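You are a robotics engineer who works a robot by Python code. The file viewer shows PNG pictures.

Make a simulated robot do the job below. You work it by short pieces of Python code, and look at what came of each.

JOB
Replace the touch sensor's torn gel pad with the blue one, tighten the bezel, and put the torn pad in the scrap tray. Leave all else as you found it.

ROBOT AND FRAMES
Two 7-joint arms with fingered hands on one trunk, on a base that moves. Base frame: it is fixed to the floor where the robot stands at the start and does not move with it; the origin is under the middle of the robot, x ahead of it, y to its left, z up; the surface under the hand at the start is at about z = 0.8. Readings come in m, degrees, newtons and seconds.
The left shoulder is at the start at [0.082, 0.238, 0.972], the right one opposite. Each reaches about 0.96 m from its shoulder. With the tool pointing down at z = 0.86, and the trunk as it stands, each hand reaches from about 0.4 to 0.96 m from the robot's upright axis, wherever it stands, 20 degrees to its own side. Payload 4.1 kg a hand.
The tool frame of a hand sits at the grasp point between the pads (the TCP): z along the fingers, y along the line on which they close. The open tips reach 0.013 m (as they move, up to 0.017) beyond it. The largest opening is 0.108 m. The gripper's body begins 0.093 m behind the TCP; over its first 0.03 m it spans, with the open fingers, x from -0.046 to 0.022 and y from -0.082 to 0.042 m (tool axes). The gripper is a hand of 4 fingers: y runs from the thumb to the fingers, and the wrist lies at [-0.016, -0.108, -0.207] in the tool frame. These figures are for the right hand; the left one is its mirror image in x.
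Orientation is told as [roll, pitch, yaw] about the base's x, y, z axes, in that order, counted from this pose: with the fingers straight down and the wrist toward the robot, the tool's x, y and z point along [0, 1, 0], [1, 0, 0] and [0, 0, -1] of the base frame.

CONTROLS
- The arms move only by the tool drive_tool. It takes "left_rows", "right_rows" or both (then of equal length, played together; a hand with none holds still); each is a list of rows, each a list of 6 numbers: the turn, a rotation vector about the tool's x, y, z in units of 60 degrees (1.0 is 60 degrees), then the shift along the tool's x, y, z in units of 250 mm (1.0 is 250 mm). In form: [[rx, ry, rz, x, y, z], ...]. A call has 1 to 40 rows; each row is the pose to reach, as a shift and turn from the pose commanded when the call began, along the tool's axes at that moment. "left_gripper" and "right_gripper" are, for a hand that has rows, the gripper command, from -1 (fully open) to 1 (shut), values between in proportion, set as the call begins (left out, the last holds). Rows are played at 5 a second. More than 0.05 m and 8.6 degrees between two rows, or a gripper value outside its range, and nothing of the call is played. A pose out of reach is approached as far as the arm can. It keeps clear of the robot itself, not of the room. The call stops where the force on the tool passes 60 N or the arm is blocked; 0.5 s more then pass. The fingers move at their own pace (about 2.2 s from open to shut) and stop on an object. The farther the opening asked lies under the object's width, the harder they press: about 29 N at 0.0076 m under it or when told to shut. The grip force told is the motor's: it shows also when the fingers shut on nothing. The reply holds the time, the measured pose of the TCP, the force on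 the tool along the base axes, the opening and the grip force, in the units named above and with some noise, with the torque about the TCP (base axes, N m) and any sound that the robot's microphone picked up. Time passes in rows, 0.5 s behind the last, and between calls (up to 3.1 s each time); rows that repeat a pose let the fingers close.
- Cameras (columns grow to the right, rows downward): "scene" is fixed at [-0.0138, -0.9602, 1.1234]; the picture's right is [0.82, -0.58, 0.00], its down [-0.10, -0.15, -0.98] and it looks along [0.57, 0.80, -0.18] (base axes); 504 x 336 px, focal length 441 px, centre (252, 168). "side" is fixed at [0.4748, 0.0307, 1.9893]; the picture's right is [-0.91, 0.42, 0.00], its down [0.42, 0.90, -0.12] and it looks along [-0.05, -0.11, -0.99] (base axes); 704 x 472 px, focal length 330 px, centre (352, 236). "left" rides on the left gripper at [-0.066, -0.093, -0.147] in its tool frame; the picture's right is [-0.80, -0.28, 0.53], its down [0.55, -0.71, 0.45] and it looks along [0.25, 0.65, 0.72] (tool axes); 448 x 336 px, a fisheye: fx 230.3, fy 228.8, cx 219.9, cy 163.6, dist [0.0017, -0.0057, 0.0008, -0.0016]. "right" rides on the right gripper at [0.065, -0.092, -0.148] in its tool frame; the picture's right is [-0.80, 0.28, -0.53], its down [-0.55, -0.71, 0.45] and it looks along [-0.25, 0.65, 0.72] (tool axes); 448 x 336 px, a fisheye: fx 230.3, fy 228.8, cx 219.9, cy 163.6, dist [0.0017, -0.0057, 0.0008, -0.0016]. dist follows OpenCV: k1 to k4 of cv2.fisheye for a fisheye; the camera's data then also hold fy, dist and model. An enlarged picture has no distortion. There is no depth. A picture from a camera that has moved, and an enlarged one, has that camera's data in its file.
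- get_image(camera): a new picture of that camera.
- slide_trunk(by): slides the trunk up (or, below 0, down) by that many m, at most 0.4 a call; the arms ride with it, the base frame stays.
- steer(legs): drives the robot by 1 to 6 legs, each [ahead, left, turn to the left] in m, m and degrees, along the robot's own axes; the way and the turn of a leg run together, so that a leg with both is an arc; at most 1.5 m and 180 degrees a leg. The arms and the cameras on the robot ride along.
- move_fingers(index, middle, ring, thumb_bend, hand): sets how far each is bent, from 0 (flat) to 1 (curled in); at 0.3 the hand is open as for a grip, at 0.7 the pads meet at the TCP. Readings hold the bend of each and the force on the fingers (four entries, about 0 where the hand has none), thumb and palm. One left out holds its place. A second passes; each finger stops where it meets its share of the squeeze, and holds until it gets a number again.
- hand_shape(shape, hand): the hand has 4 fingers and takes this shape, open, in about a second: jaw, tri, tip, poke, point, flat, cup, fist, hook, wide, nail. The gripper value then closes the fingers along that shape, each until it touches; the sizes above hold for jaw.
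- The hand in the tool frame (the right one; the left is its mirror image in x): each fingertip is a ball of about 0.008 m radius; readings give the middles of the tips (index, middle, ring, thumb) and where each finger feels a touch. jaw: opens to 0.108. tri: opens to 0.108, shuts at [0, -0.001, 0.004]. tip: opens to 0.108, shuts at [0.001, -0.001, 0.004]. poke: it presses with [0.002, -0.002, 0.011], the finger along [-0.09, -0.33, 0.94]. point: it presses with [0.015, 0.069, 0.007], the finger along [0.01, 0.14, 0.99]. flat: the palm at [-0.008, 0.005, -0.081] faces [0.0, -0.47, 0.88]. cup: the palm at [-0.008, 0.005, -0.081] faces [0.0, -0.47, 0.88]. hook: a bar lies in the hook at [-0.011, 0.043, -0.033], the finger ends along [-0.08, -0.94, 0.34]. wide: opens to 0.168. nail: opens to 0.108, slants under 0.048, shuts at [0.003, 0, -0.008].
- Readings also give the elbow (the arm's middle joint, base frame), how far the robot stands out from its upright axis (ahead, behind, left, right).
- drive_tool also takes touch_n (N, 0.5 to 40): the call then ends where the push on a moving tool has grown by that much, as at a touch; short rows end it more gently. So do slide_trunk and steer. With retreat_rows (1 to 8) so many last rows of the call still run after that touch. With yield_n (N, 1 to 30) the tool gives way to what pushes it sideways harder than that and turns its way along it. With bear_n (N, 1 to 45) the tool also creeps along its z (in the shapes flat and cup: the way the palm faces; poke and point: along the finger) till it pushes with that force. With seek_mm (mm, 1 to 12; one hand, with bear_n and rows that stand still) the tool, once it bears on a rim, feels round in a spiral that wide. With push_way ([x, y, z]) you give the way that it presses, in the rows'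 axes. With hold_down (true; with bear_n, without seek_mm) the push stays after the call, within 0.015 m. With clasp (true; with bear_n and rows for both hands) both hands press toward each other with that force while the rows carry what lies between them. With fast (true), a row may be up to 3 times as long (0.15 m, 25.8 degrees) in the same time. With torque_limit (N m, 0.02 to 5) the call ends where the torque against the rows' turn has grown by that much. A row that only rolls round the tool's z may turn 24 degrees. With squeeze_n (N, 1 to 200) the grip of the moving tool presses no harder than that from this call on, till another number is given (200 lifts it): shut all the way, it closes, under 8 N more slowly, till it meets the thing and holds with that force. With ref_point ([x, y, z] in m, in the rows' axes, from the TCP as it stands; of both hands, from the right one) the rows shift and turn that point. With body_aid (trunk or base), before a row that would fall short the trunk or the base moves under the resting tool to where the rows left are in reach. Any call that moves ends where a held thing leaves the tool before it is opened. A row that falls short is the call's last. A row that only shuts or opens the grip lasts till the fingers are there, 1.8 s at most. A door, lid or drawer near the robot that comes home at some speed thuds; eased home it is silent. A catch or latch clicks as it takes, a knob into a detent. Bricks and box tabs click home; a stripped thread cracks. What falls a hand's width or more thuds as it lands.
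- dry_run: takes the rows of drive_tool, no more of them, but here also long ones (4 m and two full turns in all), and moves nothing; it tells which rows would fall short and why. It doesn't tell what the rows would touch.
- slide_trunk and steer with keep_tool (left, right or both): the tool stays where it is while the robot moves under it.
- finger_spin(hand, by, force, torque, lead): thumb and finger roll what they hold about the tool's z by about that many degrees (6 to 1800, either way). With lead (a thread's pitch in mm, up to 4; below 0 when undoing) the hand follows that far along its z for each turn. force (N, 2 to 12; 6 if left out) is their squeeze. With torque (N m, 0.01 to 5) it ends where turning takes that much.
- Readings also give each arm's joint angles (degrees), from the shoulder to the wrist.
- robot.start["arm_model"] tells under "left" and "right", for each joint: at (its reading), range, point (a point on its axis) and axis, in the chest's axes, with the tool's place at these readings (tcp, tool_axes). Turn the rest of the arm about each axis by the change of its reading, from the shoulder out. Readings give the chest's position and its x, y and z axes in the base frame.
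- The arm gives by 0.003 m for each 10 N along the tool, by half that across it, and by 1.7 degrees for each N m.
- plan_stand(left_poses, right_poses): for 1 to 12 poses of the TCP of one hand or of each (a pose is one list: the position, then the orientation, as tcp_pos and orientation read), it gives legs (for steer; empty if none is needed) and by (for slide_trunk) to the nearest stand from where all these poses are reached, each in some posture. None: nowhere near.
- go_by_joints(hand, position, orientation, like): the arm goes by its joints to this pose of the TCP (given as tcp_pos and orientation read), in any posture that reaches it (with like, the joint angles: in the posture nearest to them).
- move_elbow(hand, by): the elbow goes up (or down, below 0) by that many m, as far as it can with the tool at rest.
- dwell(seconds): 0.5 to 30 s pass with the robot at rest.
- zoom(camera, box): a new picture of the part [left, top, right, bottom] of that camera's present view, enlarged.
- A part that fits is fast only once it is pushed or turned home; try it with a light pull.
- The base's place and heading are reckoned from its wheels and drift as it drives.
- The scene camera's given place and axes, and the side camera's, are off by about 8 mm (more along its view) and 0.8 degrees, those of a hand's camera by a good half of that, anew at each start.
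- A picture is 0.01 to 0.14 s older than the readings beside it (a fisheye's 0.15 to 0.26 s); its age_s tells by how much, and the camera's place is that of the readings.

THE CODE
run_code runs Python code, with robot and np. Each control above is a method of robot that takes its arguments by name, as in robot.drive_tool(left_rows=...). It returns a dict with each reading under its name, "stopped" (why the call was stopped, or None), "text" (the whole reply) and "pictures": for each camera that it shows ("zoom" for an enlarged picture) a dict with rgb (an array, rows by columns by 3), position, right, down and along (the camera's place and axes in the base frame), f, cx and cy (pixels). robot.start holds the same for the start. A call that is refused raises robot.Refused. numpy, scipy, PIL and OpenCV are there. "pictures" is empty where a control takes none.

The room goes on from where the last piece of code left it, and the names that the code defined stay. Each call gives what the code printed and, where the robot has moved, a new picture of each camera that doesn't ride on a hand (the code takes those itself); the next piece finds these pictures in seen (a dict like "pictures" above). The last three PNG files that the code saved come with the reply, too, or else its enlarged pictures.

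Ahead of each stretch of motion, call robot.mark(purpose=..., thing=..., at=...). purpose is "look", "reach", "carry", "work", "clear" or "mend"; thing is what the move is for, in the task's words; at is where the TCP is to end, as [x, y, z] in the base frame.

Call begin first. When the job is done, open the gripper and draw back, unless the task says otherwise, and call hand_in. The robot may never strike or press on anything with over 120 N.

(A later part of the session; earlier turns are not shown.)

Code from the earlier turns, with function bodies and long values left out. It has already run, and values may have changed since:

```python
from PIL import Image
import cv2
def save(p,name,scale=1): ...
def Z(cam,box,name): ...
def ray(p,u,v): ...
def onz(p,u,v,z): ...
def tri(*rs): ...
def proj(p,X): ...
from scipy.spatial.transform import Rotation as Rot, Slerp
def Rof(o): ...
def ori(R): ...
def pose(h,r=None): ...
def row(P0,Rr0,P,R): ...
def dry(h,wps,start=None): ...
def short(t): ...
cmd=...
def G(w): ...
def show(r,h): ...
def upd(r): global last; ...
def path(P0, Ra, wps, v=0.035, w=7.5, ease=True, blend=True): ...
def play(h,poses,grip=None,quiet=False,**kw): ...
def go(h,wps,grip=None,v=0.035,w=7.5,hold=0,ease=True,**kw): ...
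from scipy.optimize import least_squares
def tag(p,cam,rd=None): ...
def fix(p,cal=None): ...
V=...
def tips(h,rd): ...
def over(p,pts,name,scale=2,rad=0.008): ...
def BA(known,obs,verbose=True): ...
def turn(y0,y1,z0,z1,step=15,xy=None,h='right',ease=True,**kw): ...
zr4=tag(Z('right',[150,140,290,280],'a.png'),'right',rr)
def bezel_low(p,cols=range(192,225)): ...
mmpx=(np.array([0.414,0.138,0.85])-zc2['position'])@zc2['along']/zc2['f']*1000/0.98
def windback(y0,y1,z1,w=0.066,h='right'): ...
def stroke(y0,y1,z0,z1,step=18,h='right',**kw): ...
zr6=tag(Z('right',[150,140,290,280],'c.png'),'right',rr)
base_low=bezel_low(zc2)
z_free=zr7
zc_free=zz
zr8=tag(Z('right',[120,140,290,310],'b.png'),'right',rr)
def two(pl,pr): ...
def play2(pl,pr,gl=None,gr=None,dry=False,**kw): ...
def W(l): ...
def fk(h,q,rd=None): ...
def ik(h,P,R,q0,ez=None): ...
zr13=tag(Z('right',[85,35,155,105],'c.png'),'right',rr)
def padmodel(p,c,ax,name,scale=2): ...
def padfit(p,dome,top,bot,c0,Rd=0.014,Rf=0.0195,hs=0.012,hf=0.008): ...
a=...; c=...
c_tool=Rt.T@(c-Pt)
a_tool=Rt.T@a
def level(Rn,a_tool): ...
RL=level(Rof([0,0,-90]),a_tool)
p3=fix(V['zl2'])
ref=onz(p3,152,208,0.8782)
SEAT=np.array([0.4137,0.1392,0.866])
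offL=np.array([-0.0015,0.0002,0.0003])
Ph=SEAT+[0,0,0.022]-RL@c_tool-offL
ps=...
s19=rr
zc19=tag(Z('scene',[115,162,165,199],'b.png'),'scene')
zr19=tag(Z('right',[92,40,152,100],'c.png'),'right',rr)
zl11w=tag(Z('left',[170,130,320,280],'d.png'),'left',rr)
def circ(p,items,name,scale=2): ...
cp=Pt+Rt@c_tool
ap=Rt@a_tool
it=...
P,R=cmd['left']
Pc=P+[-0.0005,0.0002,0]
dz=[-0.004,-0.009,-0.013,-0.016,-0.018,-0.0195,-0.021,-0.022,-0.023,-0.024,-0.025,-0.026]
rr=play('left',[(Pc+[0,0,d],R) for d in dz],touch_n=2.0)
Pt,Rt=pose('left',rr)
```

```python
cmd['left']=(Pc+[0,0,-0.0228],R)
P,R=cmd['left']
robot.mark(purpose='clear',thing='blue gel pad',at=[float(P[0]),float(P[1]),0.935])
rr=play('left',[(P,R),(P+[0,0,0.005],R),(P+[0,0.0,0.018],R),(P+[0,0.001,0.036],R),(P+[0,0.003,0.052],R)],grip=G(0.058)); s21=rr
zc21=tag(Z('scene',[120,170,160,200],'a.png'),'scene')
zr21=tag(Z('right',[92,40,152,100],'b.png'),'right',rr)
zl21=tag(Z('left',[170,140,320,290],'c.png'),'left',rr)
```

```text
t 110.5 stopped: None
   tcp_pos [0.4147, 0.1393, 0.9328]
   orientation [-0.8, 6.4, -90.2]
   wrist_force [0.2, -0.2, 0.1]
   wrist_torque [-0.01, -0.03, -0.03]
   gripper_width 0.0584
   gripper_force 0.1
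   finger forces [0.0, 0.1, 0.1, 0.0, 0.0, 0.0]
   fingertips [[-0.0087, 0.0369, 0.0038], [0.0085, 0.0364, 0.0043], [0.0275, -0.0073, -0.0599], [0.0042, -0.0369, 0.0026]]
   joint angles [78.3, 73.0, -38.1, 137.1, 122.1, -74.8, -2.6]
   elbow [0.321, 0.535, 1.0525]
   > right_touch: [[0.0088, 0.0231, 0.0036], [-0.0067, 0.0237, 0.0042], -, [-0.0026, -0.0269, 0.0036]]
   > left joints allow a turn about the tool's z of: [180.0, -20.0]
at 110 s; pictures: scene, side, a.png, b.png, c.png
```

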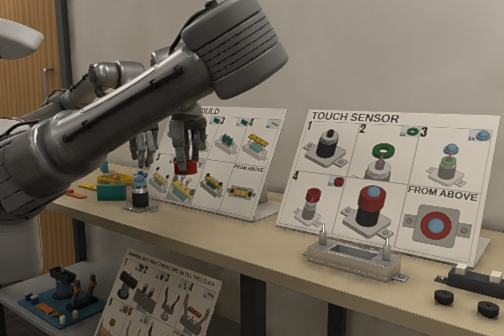

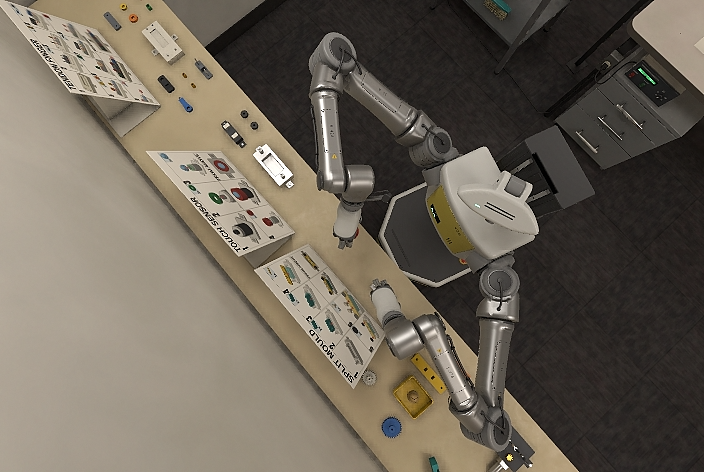

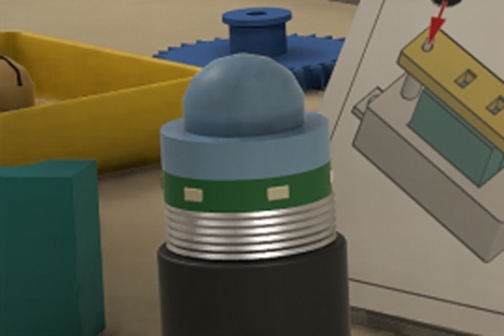

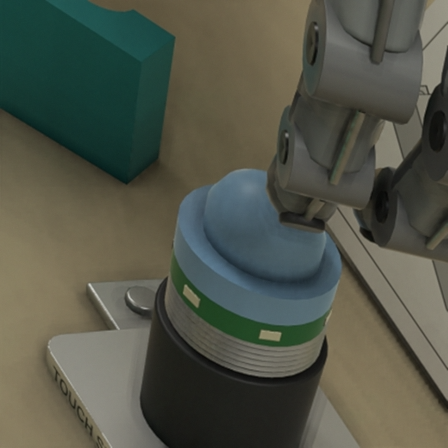

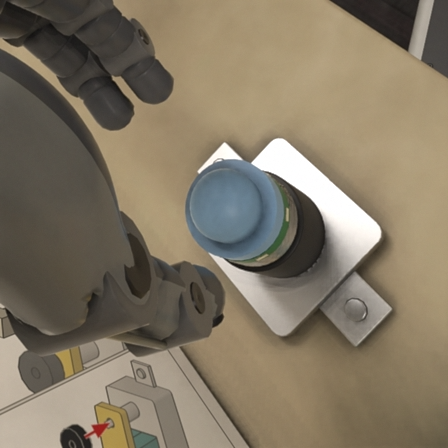

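```python
pl=path(*cmd['left'],W([([0.425,0.30,0.975],[0,3,-78]),([0.46,0.47,1.02],[0,0,-50])]))
pr=path(*cmd['right'],W([([0.4165,0.11,0.935],[0,0,72]),([0.4148,0.1386,0.922],[0,0,75])]),v=0.023)
print(len(pl),len(pr),short(play2(pl,pr,dry=True)))
robot.mark(purpose='carry',thing='bezel',at=[0.4148,0.1386,0.922])
rr=play2(pl,pr); show(rr,'right'); print(rr['left_tcp_pos'],rr['left_elbow']); s22=rr
zc22=tag(Z('scene',[105,155,185,215],'a.png'),'scene')
zr22=tag(Z('right',[120,140,290,310],'b.png'),'right',rr)
l22=tag(robot.get_image(camera='left')['pictures']['left'],'left',rr); u=proj(fix(l22),[0.414,0.138,0.89]); print(u)
zl22=tag(Z('left',[int(u[0]-32),int(u[1]-32),int(u[0]+32),int(u[1]+32)],'c.png'),'left',rr)
```

```text
12 13 every row is in reach
t 114.3 stopped: None
   tcp_pos [0.4128, 0.1391, 0.9217]
   orientation [-0.1, 0.4, 75.1]
   wrist_force [-0.3, -0.4, -0.6]
   wrist_torque [0.01, -0.05, -0.01]
   gripper_width 0.043
   gripper_force 15.0
   finger forces [7.5, 7.1, 0.0, 0.0, 13.8, 0.0]
   fingertips [[0.0099, 0.028, 0.0044], [-0.0091, 0.0276, 0.0042], [-0.028, -0.0039, -0.071], [-0.003, -0.0336, 0.0029]]
   joint angles [111.5, 39.3, -78.9, 106.7, -76.1, 49.3, -161.2]
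   elbow [0.4274, -0.2959, 1.1661]
   > right_touch: [[0.0086, 0.0238, 0.0046], [-0.0068, 0.0228, 0.0034], -, [-0.0034, -0.027, 0.0033]]
   > left joints allow a turn about the tool's z of: [60.0, -190.0]
   > right joints allow a turn about the tool's z of: [130.0, -10.0]
[0.4586, 0.4689, 1.0224] [0.0708, 0.5881, 1.1272]
[330.28161514  56.11411951]
at 114 s; pictures: scene, side, a.png, b.png, c.png
```

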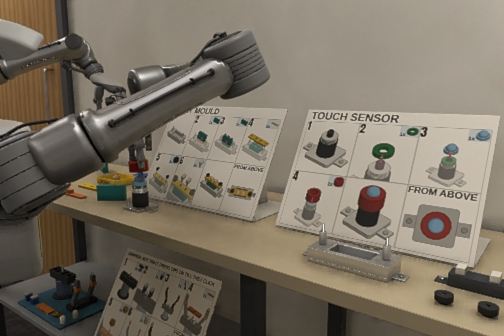

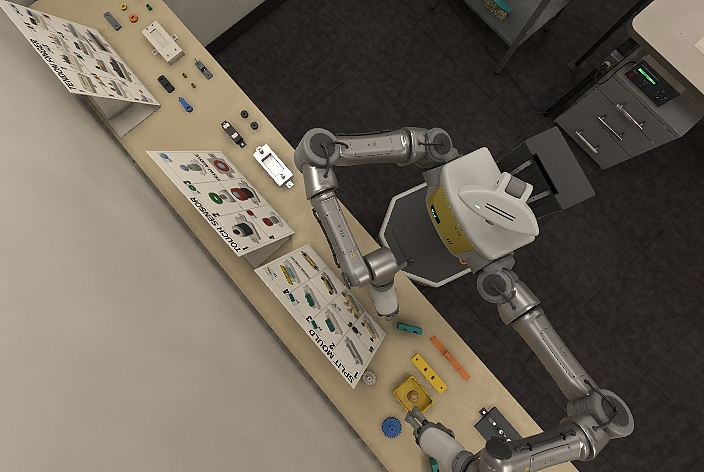

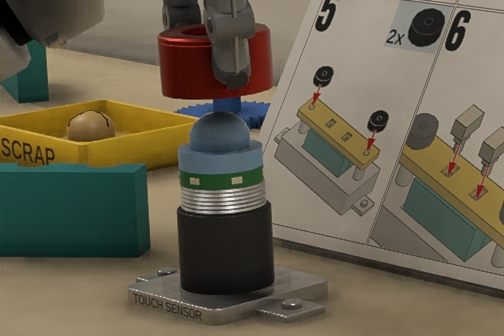

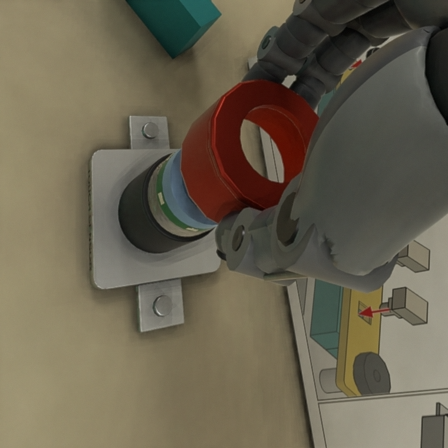

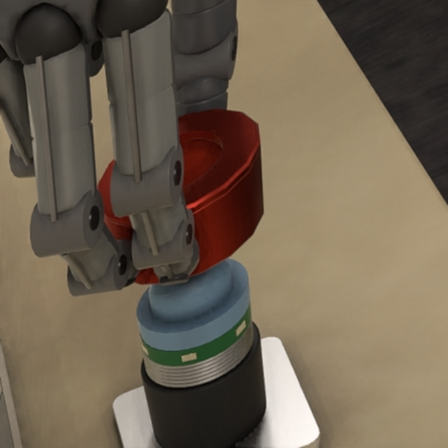

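```python
Pt,Rt=pose('right',s22)
tp=np.array(s22['right_fingertips'])[[0,1,3]]
A=2*(tp[1:,:2]-tp[0,:2]); bb=(tp[1:,:2]**2).sum(1)-(tp[0,:2]**2).sum(); cc=np.linalg.solve(A,bb); print('centre in tool',cc)
btop=Pt+Rt@np.array([cc[0],cc[1],-0.0086]); ab=-Rt[:,2]; print(btop,ab)
it=[(btop-ab*0.001,ab,0.0258,(0,255,0)),(btop,ab,0.015,(0,255,0)),(btop-ab*0.027,ab,0.0258,(255,255,0)),(SEAT+[0,0,0.008],[0,0,1],0.0195,(0,255,255)),(SEAT-[0,0,0.018],[0,0,1],0.0225,(255,0,255))]
zc22b=tag(Z('scene',[110,152,170,202],'a.png'),'scene')
zr22b=tag(Z('right',[150,150,260,260],'b.png'),'right',rr)
circ(fix(zc22b),it,'a.png'); circ(fix(zr22b),it,'b.png'); circ(fix(zl22),it,'c.png')
```

```text
centre in tool [ 0.00103356 -0.00229396]
[0.41121229 0.13721086 0.93031399] [1.08464643e-04 7.19529384e-03 9.99974108e-01]
at 114 s; pictures: a.png, b.png, c.png
```

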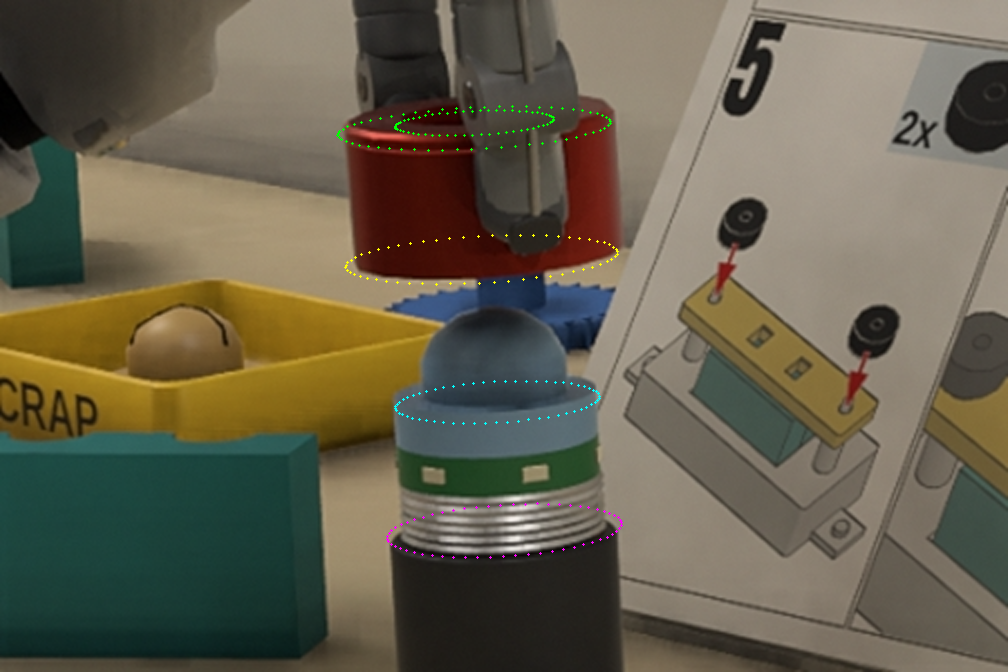

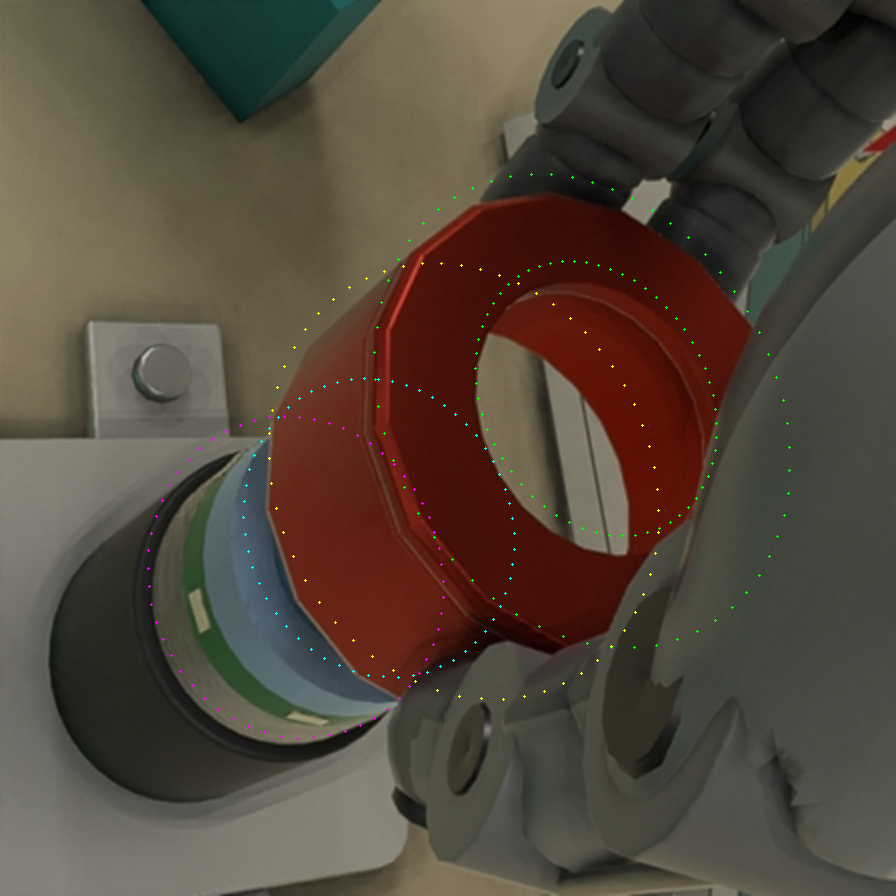

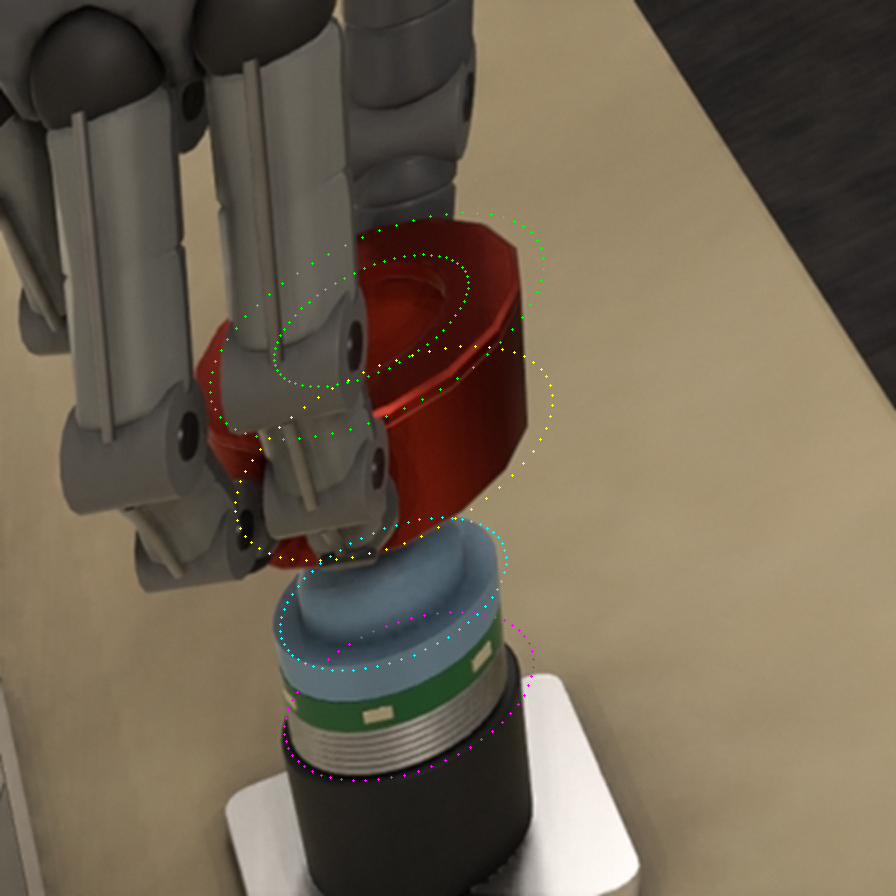

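```python
R75=Rof([0,0,75]); XYb=np.array([0.4159,0.1388])
robot.mark(purpose='carry',thing='bezel',at=[0.4159,0.1388,0.875])
zs_=[0.917,0.911,0.905,0.900,0.896,0.893,0.891,0.889,0.887,0.885,0.883,0.881,0.879,0.8775,0.876,0.8745,0.873,0.872]
rr=play('right',[(np.array([*XYb,z]),R75) for z in zs_],touch_n=3.0); s23=rr
zc23=tag(Z('scene',[105,165,175,215],'a.png'),'scene'); print('rise',(base_low-bezel_low(zc23))*mmpx)
zr23=tag(Z('right',[150,140,290,280],'b.png'),'right',rr)
zl23=tag(Z('left',[int(u[0]-30),int(u[1]-22),int(u[0]+34),int(u[1]+42)],'c.png'),'left',rr)
```

```text
t 116.6 stopped: stopped in row 8 (right hand): the force on the tool changed by as much as was asked; the commanded pose now lies on the row's line, as far along as the tool got
   tcp_pos [0.4153, 0.1397, 0.8932]
   orientation [-0.1, 0.4, 75.1]
   wrist_force [-0.2, 0.4, -0.6]
   wrist_torque [-0.01, 0.01, 0.0]
   gripper_width 0.0434
   gripper_force 15.5
   finger forces [7.9, 7.1, 0.0, 0.0, 13.6, 0.0]
   fingertips [[0.0099, 0.028, 0.0044], [-0.0091, 0.0276, 0.0042], [-0.028, -0.0039, -0.071], [-0.003, -0.0336, 0.0029]]
   joint angles [110.2, 38.5, -81.3, 108.0, -79.3, 46.5, -159.5]
   elbow [0.4337, -0.2956, 1.1506]
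   > right_touch: [[0.0092, 0.0234, 0.0038], [-0.0073, 0.0227, 0.0042], -, [-0.0025, -0.0266, 0.0034]]
   > right joints allow a turn about the tool's z of: [130.0, -10.0]
   > stopped in row 8 (right hand): the force on the tool changed by as much as was asked; the commanded pose now lies on the row's line, as far along as the tool got
Traceback (most recent call last):
  File "code40", line 6, in <module>
    zc23=tag(Z('scene',[105,165,175,215],'a.png'),'scene'); print('rise',(base_low-bezel_low(zc23))*mmpx)
                                                                                   ~~~~~~~~~^^^^^^
  File "code15", line 7, in bezel_low
    i=np.where(col>th)[0].max(); out.append(140+i+(col[i]-th)/(col[i]-col[i+1]))
                                                                      ~~~^^^^^
IndexError: index 60 is out of bounds for axis 0 with size 60
at 117 s; pictures: scene, side, a.png
```

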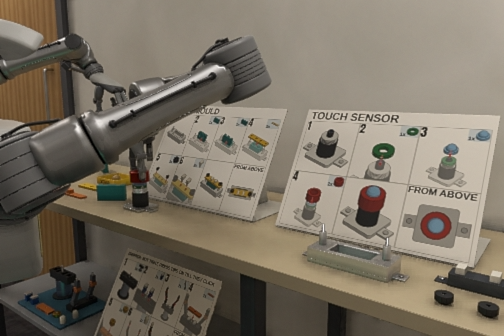

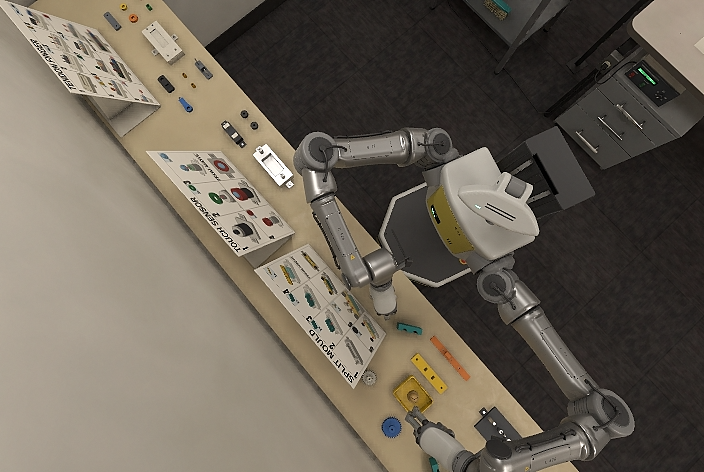

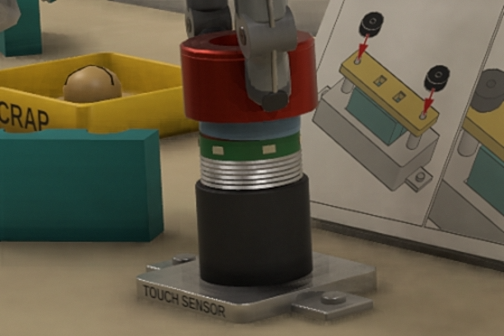

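```python
zc23b=tag(Z('scene',[120,166,160,196],'a.png'),'scene')
zr23=tag(Z('right',[165,165,275,275],'b.png'),'right',rr)
zl23=tag(Z('left',[int(u[0]-24),int(u[1]-18),int(u[0]+24),int(u[1]+30)],'c.png'),'left',rr)
save(zc23b,'a.png',2);save(zr23,'b.png',2);save(zl23,'c.png',2)
```

```text
at 117 s; pictures: a.png, b.png, c.png
```

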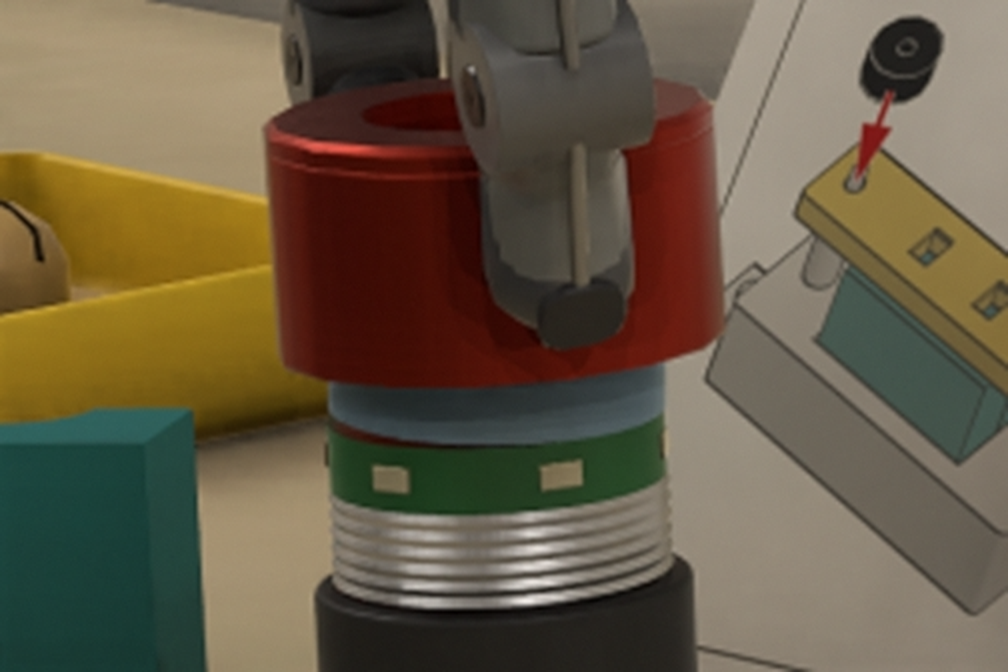

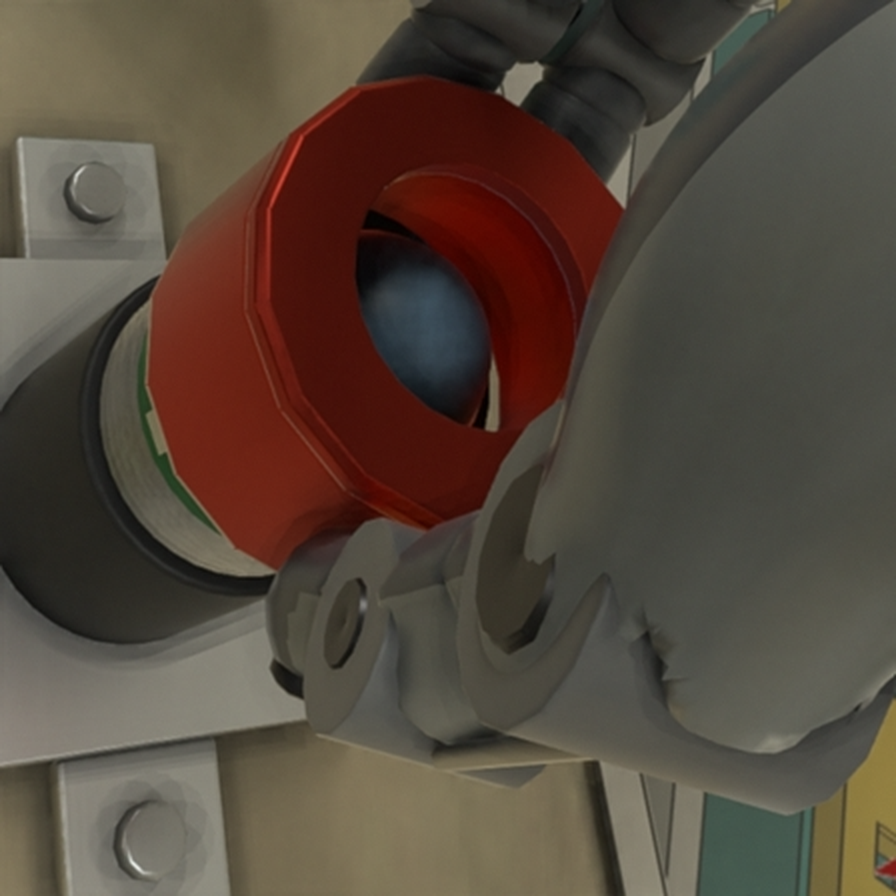

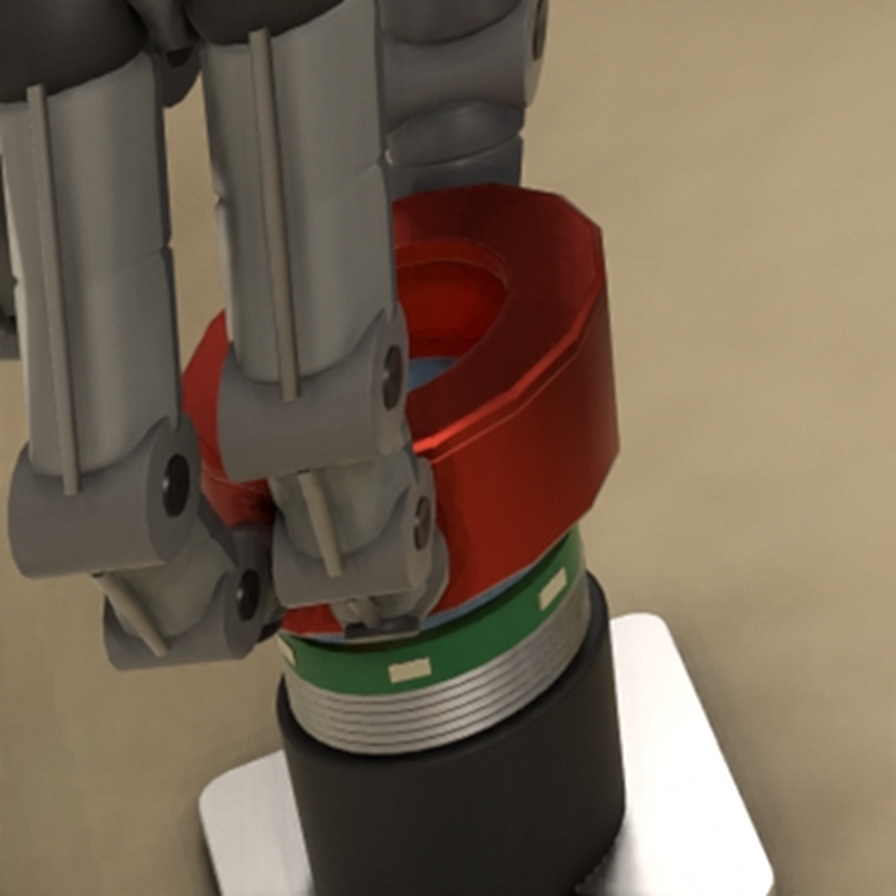

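```python
cmd['right']=(np.array([*XYb,0.8928]),R75)
XYb=XYb+[-0.0007,-0.0017]
robot.mark(purpose='mend',thing='bezel',at=[float(XYb[0]),float(XYb[1]),0.875])
ps=[(np.array([XYb[0]+0.0004,XYb[1]+0.001,0.895]),R75),(np.array([*XYb,0.8955]),R75)]+[(np.array([*XYb,z]),R75) for z in (0.894,0.892,0.890,0.888,0.886,0.884,0.882,0.880,0.878,0.8765,0.875,0.8735,0.872)]
rr=play('right',ps,touch_n=3.0); s24=rr
zc24=tag(Z('scene',[120,166,160,196],'a.png'),'scene')
zr24=tag(Z('right',[150,140,290,280],'b.png'),'right',rr)
zl24=tag(Z('left',[int(u[0]-24),int(u[1]-18),int(u[0]+24),int(u[1]+30)],'c.png'),'left',rr)
```

```text
t 118.7 stopped: stopped in row 7 (right hand): the force on the tool changed by as much as was asked; the commanded pose now lies on the row's line, as far along as the tool got
   tcp_pos [0.4145, 0.1366, 0.8906]
   orientation [-0.1, 0.4, 75.1]
   wrist_force [-0.9, 0.1, -0.7]
   wrist_torque [0.01, -0.01, 0.0]
   gripper_width 0.0442
   gripper_force 14.4
   finger forces [7.1, 6.9, 0.1, 0.0, 13.8, 0.1]
   fingertips [[0.0111, 0.0269, 0.0041], [-0.0091, 0.0276, 0.0042], [-0.028, -0.0039, -0.071], [-0.003, -0.0336, 0.0029]]
   joint angles [110.0, 38.8, -81.3, 108.5, -79.7, 46.5, -159.2]
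   elbow [0.4321, -0.3007, 1.1515]
   > right_touch: [[0.0087, 0.0228, 0.0037], [-0.0073, 0.022, 0.0037], -, [-0.0024, -0.0267, 0.0032]]
   > right joints allow a turn about the tool's z of: [130.0, -10.0]
   > stopped in row 7 (right hand): the force on the tool changed by as much as was asked; the commanded pose now lies on the row's line, as far along as the tool got
at 119 s; pictures: scene, side, a.png, b.png, c.png
```

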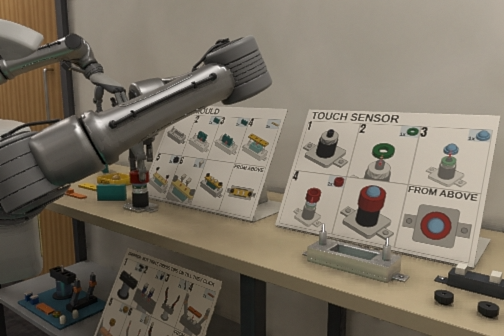

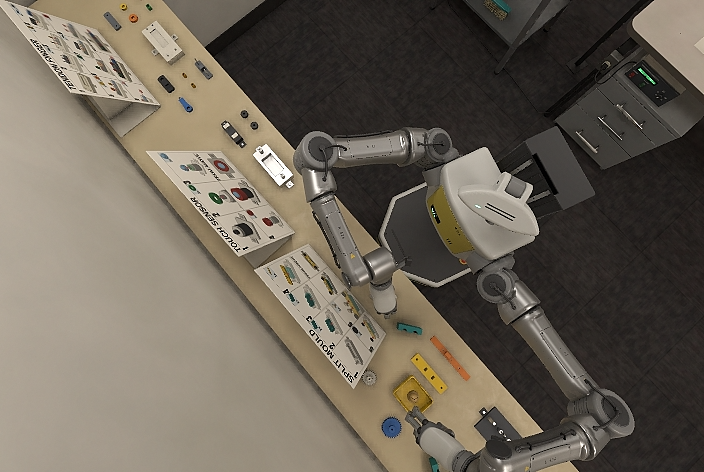

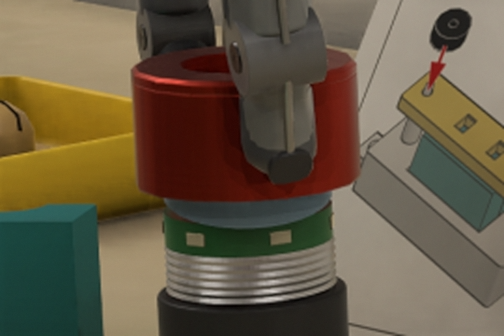

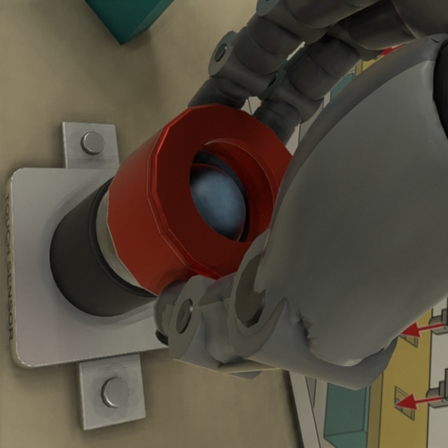

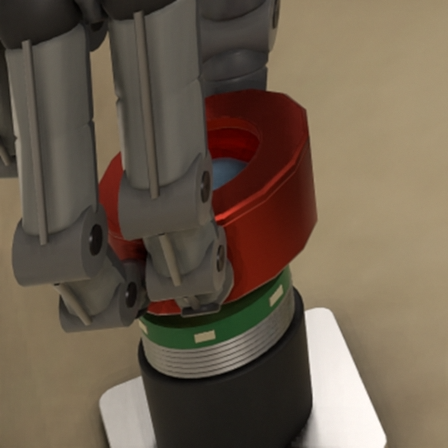

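```python
zc24b=tag(Z('scene',[127,177,153,194],'a.png'),'scene'); save(zc24b,'a.png',2)
zl24b=tag(Z('left',[int(u[0]-14),int(u[1]+4),int(u[0]+14),int(u[1]+26)],'b.png'),'left',rr)
def bright(p,name,g=0.6,scale=2):
    a=(p['rgb'].astype(float)/255)**g*255; im=cv2.resize(a.astype(np.uint8),None,fx=scale,fy=scale,interpolation=cv2.INTER_CUBIC); Image.fromarray(im).save(name)
bright(zl24b,'b.png'); bright(zc24b,'a.png',0.7)
zr24b=tag(Z('right',[170,170,260,260],'c.png'),'right',rr); bright(zr24b,'c.png')
```

```text
at 119 s; pictures: b.png, a.png, c.png
```

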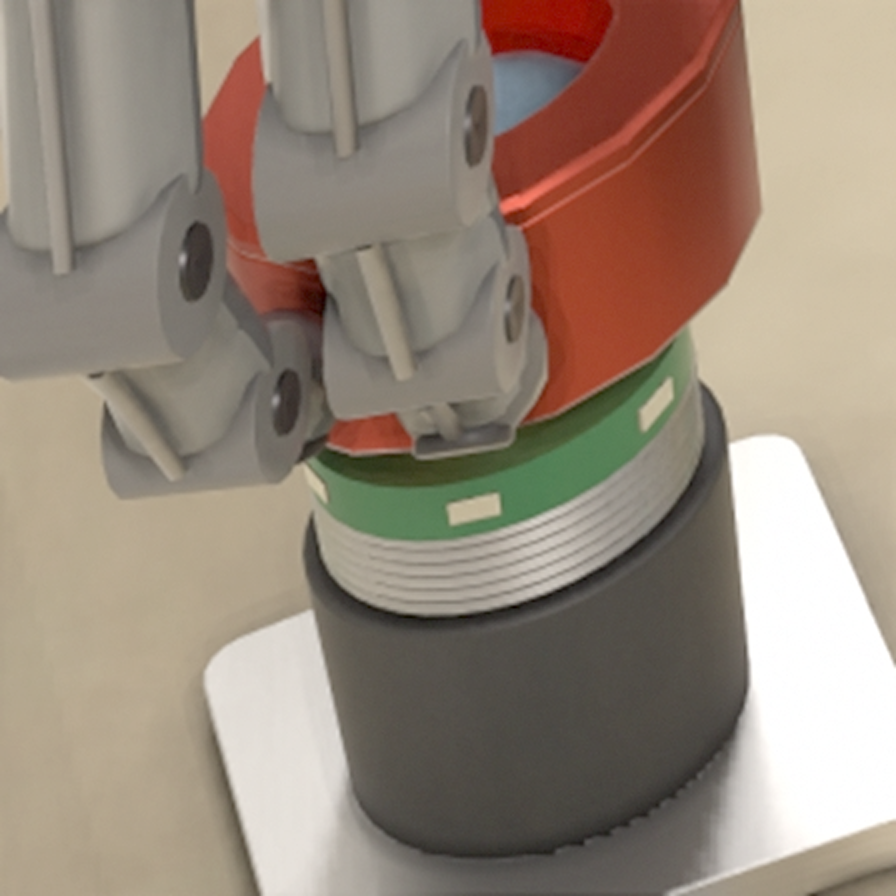

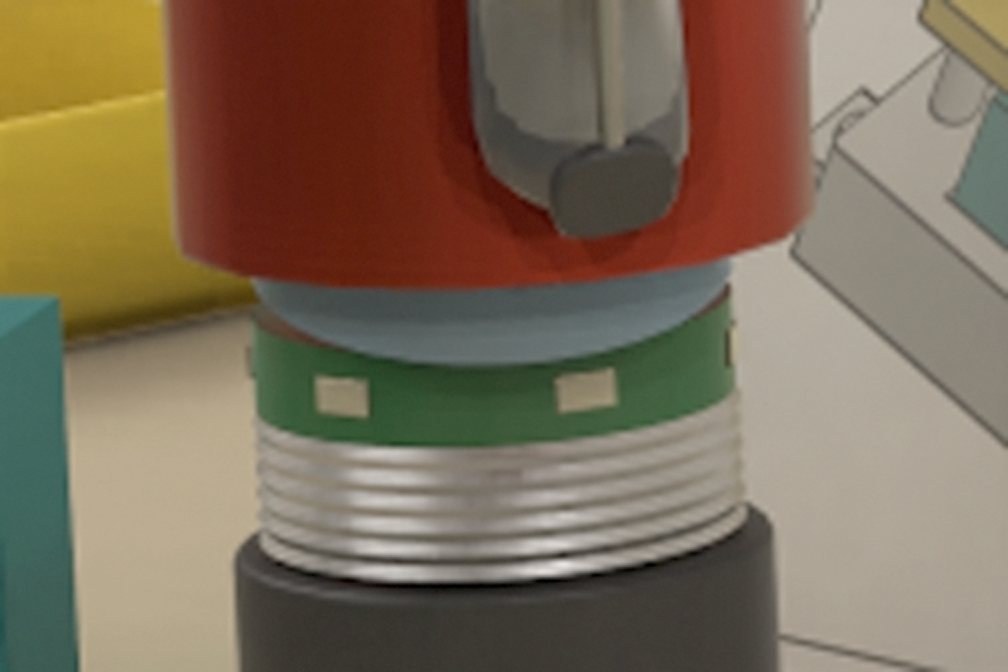

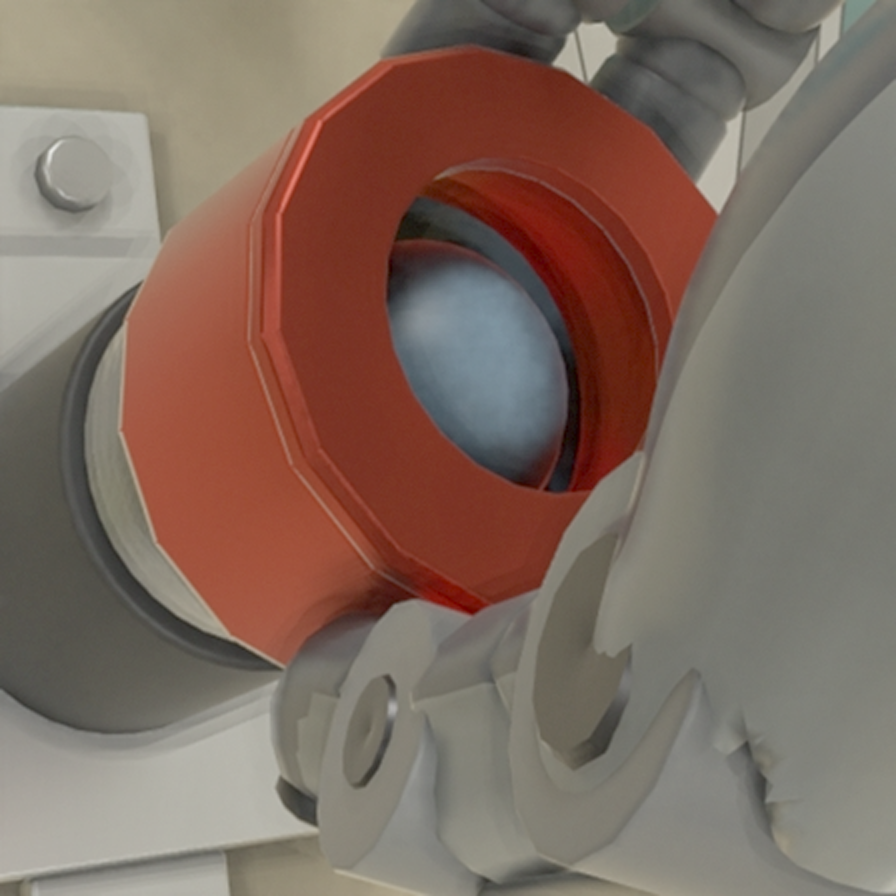

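```python
def topdown(p,z,x0=0.36,x1=0.45,y0=0.07,y1=0.21,res=0.0002):
    xs=np.arange(x0,x1,res); ys=np.arange(y0,y1,res); X,Y=np.meshgrid(xs,ys)
    D=np.stack([X,Y,np.full_like(X,z)],-1)-p['position']
    zc_=D@p['along']; U=(p['cx']+p['f']*(D@p['right'])/zc_).astype(np.float32); Vv=(p['cy']+p['f']*(D@p['down'])/zc_).astype(np.float32)
    return cv2.remap(p['rgb'].astype(np.uint8),U,Vv,cv2.INTER_CUBIC)
def shift(A,B,cx,cy,half=0.013,res=0.0002,x0=0.36,y0=0.07,m=25):
    i=int((cy-y0)/res); j=int((cx-x0)/res); h=int(half/res)
    g=lambda I:cv2.GaussianBlur(cv2.cvtColor(I,cv2.COLOR_RGB2GRAY).astype(np.float32),(0,0),1.5)
    hp=lambda I:g(I)-cv2.GaussianBlur(g(I),(0,0),8)
    T=hp(A)[i-h:i+h,j-h:j+h]; Sx=hp(B)[i-h-m:i+h+m,j-h-m:j+h+m]
    M=cv2.matchTemplate(Sx,T,cv2.TM_CCOEFF_NORMED); _,mx,_,loc=cv2.minMaxLoc(M)
    return np.array([loc[0]-m,loc[1]-m])*res*1000,round(mx,2)
def bezel_in_world(p,pref,Xref):
    Rc=lambda q:np.array([q['right'],q['down'],q['along']])
    return p['position']+Rc(p).T@(Rc(pref)@(Xref-pref['position']))
Xref=np.array([0.4137,0.1392,0.8596])
def offset(pz):
    A=topdown(fix(z_free),0.805); B=topdown(fix(pz),0.805)
    s1_,m1=shift(A,B,0.4261,0.0936,half=0.012); s2_,m2=shift(A,B,0.4009,0.1842,half=0.012)
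    d=(bezel_in_world(fix(pz),fix(z_free),Xref)-Xref)*1000
    print('reading diff',d.round(2),'base shifts',s1_,m1,s2_,m2,'=> offset',(d[:2]-(s1_+s2_)/2).round(2)); return A,B
A,B=offset(zr24)
Image.fromarray(np.hstack([A,B])).save('a.png')
print(z_free['position'],zr24['position'])
def lowedge(p,cols,r0,r1):
    a=p['rgb'].astype(float); red=(a[...,0]-a[...,1])/(a.sum(2)+20); out=[]
    for c in cols:
        col=red[r0:r1,c]; i=np.where(col>0.15)[0].max(); out.append(r0+i+(col[i]-0.15)/(col[i]-col[i+1]))
    return np.mean(out)
zc24c=tag(Z('scene',[105,165,175,215],'b.png'),'scene')
print([(base_low-lowedge(p,range(192,225),80,200))*mmpx for p in (zc_free,zc23,zc24c)])
```

```text
reading diff [-0.13 -1.37 12.98] base shifts [0.  0.8] 0.99 [0.4 0.4] 0.94 => offset [-0.33 -1.97]
[0.327  0.0659 1.0259] [0.327  0.0658 1.0395]
[np.float64(8.956446788845122), np.float64(23.177121895846), np.float64(23.488866005973268)]
at 119 s; pictures: a.png, b.png
```

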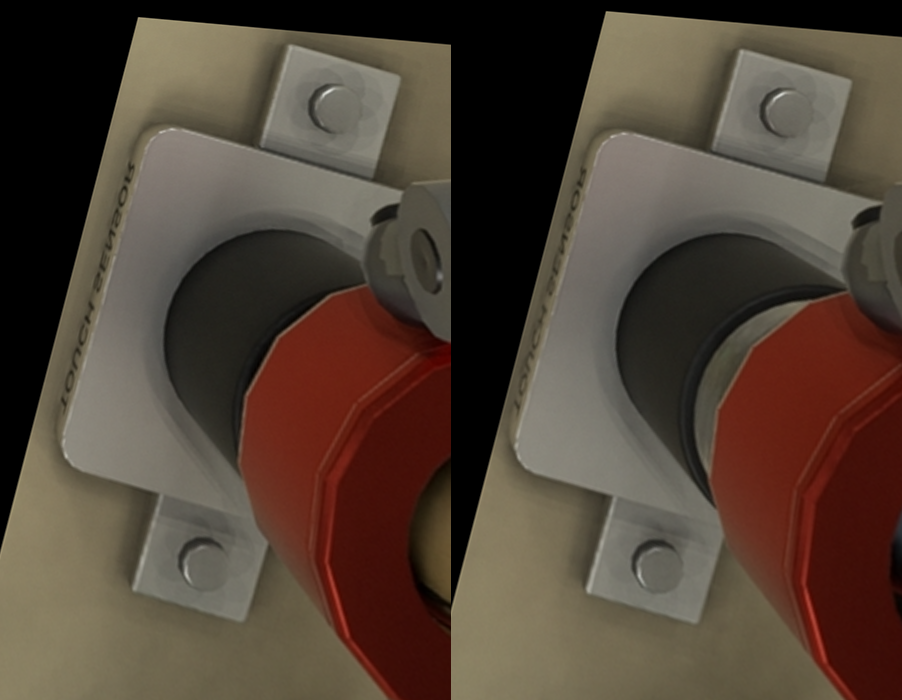

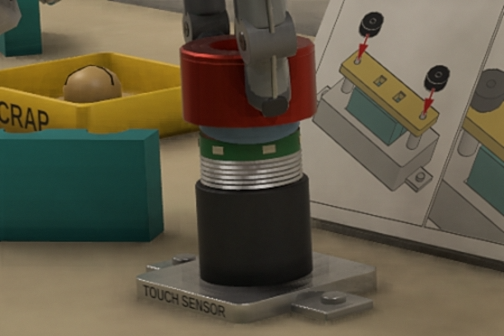

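```python
for nm,pz in (('first stop',zr23),('hover',zr22),('after lift',zr8),('on thread 135',zr4),('on thread 270',zr6)):
    print(nm); A,B=offset(pz)
def fitcirc(p,pts,z,r=None):
    Q=np.array([onz(p,*uv,z)[:2] for uv in pts]); 
    s=least_squares(lambda x:(np.linalg.norm(Q-x[:2],axis=1)-(r or x[2]))*1000,[0.414,0.138,0.02]); return s.x.round(4),np.abs(s.fun).max().round(2)
bright(zl21,'a.png',0.8); bright(zr21,'b.png',0.7); 
bright(zr13,'c.png',0.7)
```

```text
first stop
reading diff [ 1.03  0.96 14.2 ] base shifts [-0.2  0.6] 0.52 [0.4 0.2] 0.91 => offset [0.93 0.56]
hover
reading diff [-1.7  -0.71 42.11] base shifts [-1.4 -1.2] 0.95 [-0.8 -1.8] 0.89 => offset [-0.6   0.79]
after lift
reading diff [-5.000e-02  3.000e-02  5.116e+01] base shifts [0.4 0.4] 0.96 [0.8 0.6] 0.9 => offset [-0.65 -0.47]
on thread 135
reading diff [ 0.07  1.53 -7.64] base shifts [-0.8  1.2] 0.98 [-0.6  1.2] 0.93 => offset [0.77 0.33]
on thread 270
reading diff [-1.03 -0.55 -5.73] base shifts [0.  0.8] 0.98 [-1.8  0.6] 0.96 => offset [-0.13 -1.25]
at 119 s; pictures: a.png, b.png, c.png
```

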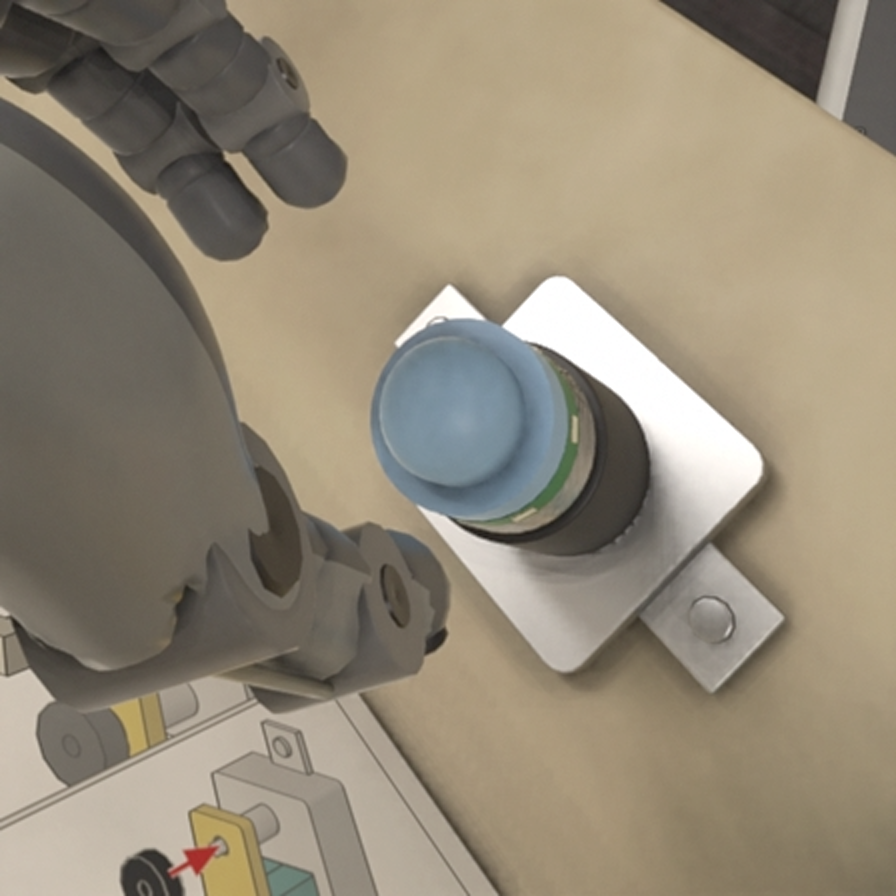

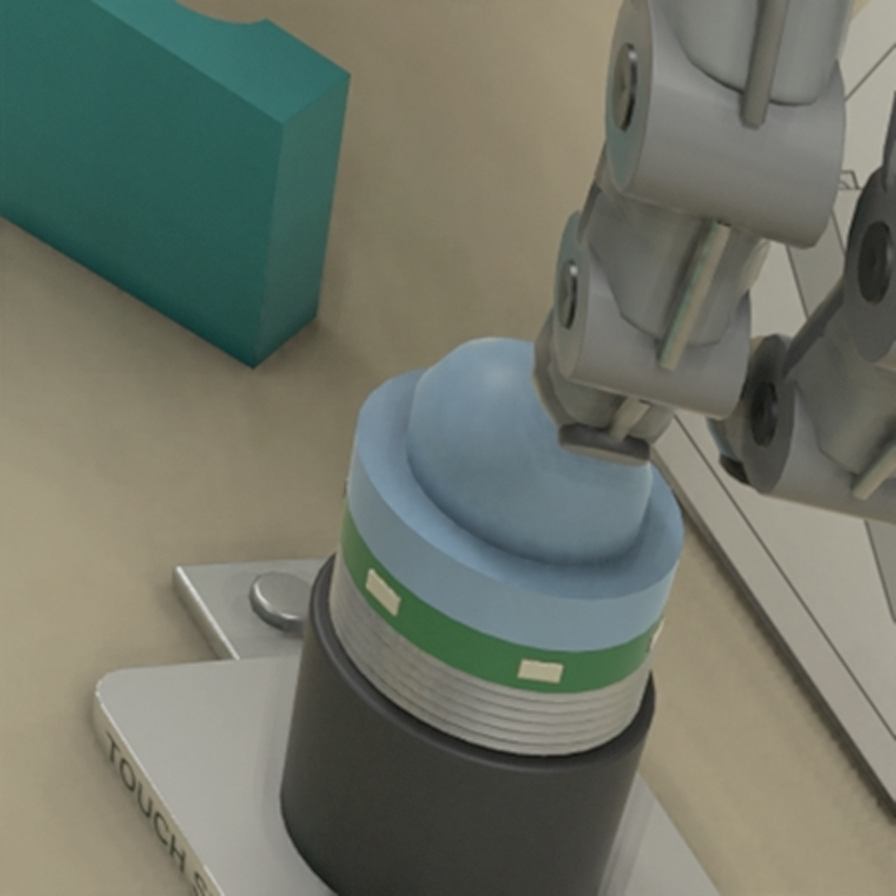

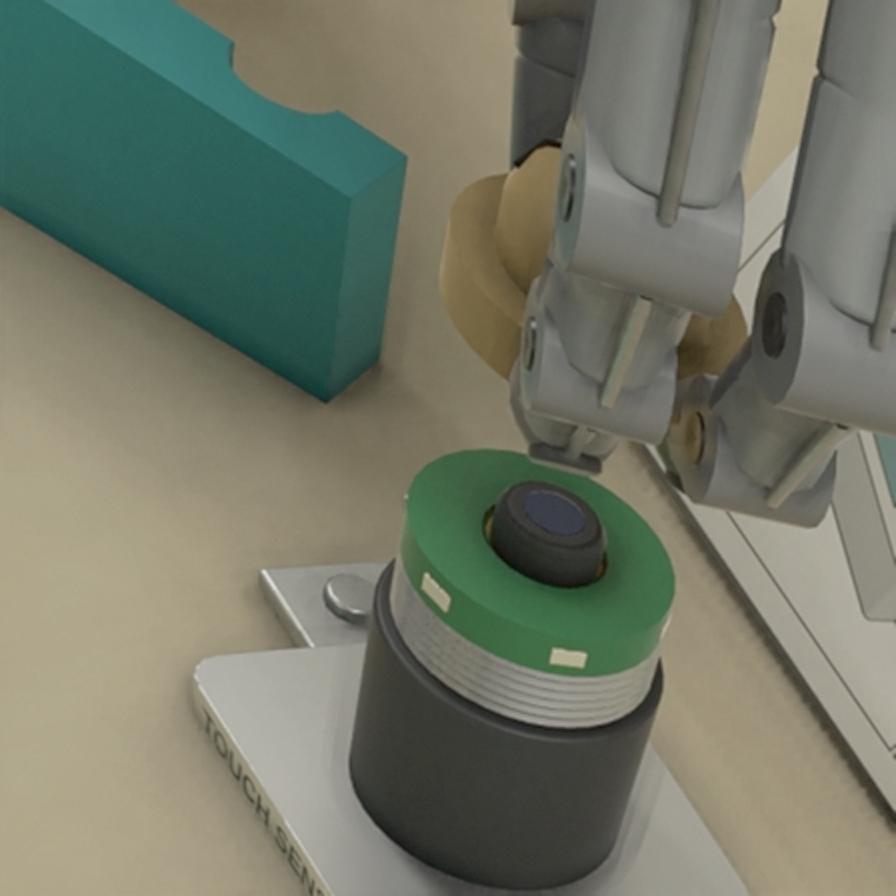

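```python
cmd['right']=(np.array([*XYb,0.8903]),R75)
XYb=XYb+[0.0,0.0011]
robot.mark(purpose='mend',thing='bezel',at=[float(XYb[0]),float(XYb[1]),0.899])
rr=play('right',[(np.array([XYb[0],XYb[1]-0.0004,0.892]),R75),(np.array([*XYb,0.894]),R75),(np.array([*XYb,0.8965]),R75),(np.array([*XYb,0.899]),R75)]); s25=rr
def looks(rr):
    a=tag(Z('scene',[122,168,158,194],'a.png'),'scene'); bright(a,'a.png',0.75)
    b=tag(Z('left',[int(u[0]-22),int(u[1]-16),int(u[0]+22),int(u[1]+28)],'b.png'),'left',rr); bright(b,'b.png',0.75)
    c=tag(Z('right',[155,165,265,275],'c.png'),'right',rr); bright(c,'c.png',0.7)
    return a,b,c
L25=looks(rr)
```

```text
t 120.0 stopped: None
   tcp_pos [0.4142, 0.1382, 0.8994]
   orientation [-0.1, 0.5, 75.1]
   wrist_force [-0.4, -0.1, -0.7]
   wrist_torque [0.0, 0.0, -0.01]
   gripper_width 0.0439
   gripper_force 14.6
   finger forces [6.9, 6.6, 0.0, 0.1, 13.3, 0.0]
   fingertips [[0.011, 0.0272, 0.0043], [-0.0091, 0.0276, 0.0042], [-0.028, -0.0039, -0.071], [-0.003, -0.0336, 0.0029]]
   joint angles [110.5, 38.8, -80.6, 108.0, -78.7, 47.3, -159.7]
   elbow [0.4324, -0.2972, 1.1532]
   > right_touch: [[0.0087, 0.0229, 0.0042], [-0.0065, 0.0235, 0.0047], -, [-0.0022, -0.0264, 0.0027]]
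   > right joints allow a turn about the tool's z of: [130.0, -10.0]
at 120 s; pictures: scene, side, a.png, b.png, c.png
```

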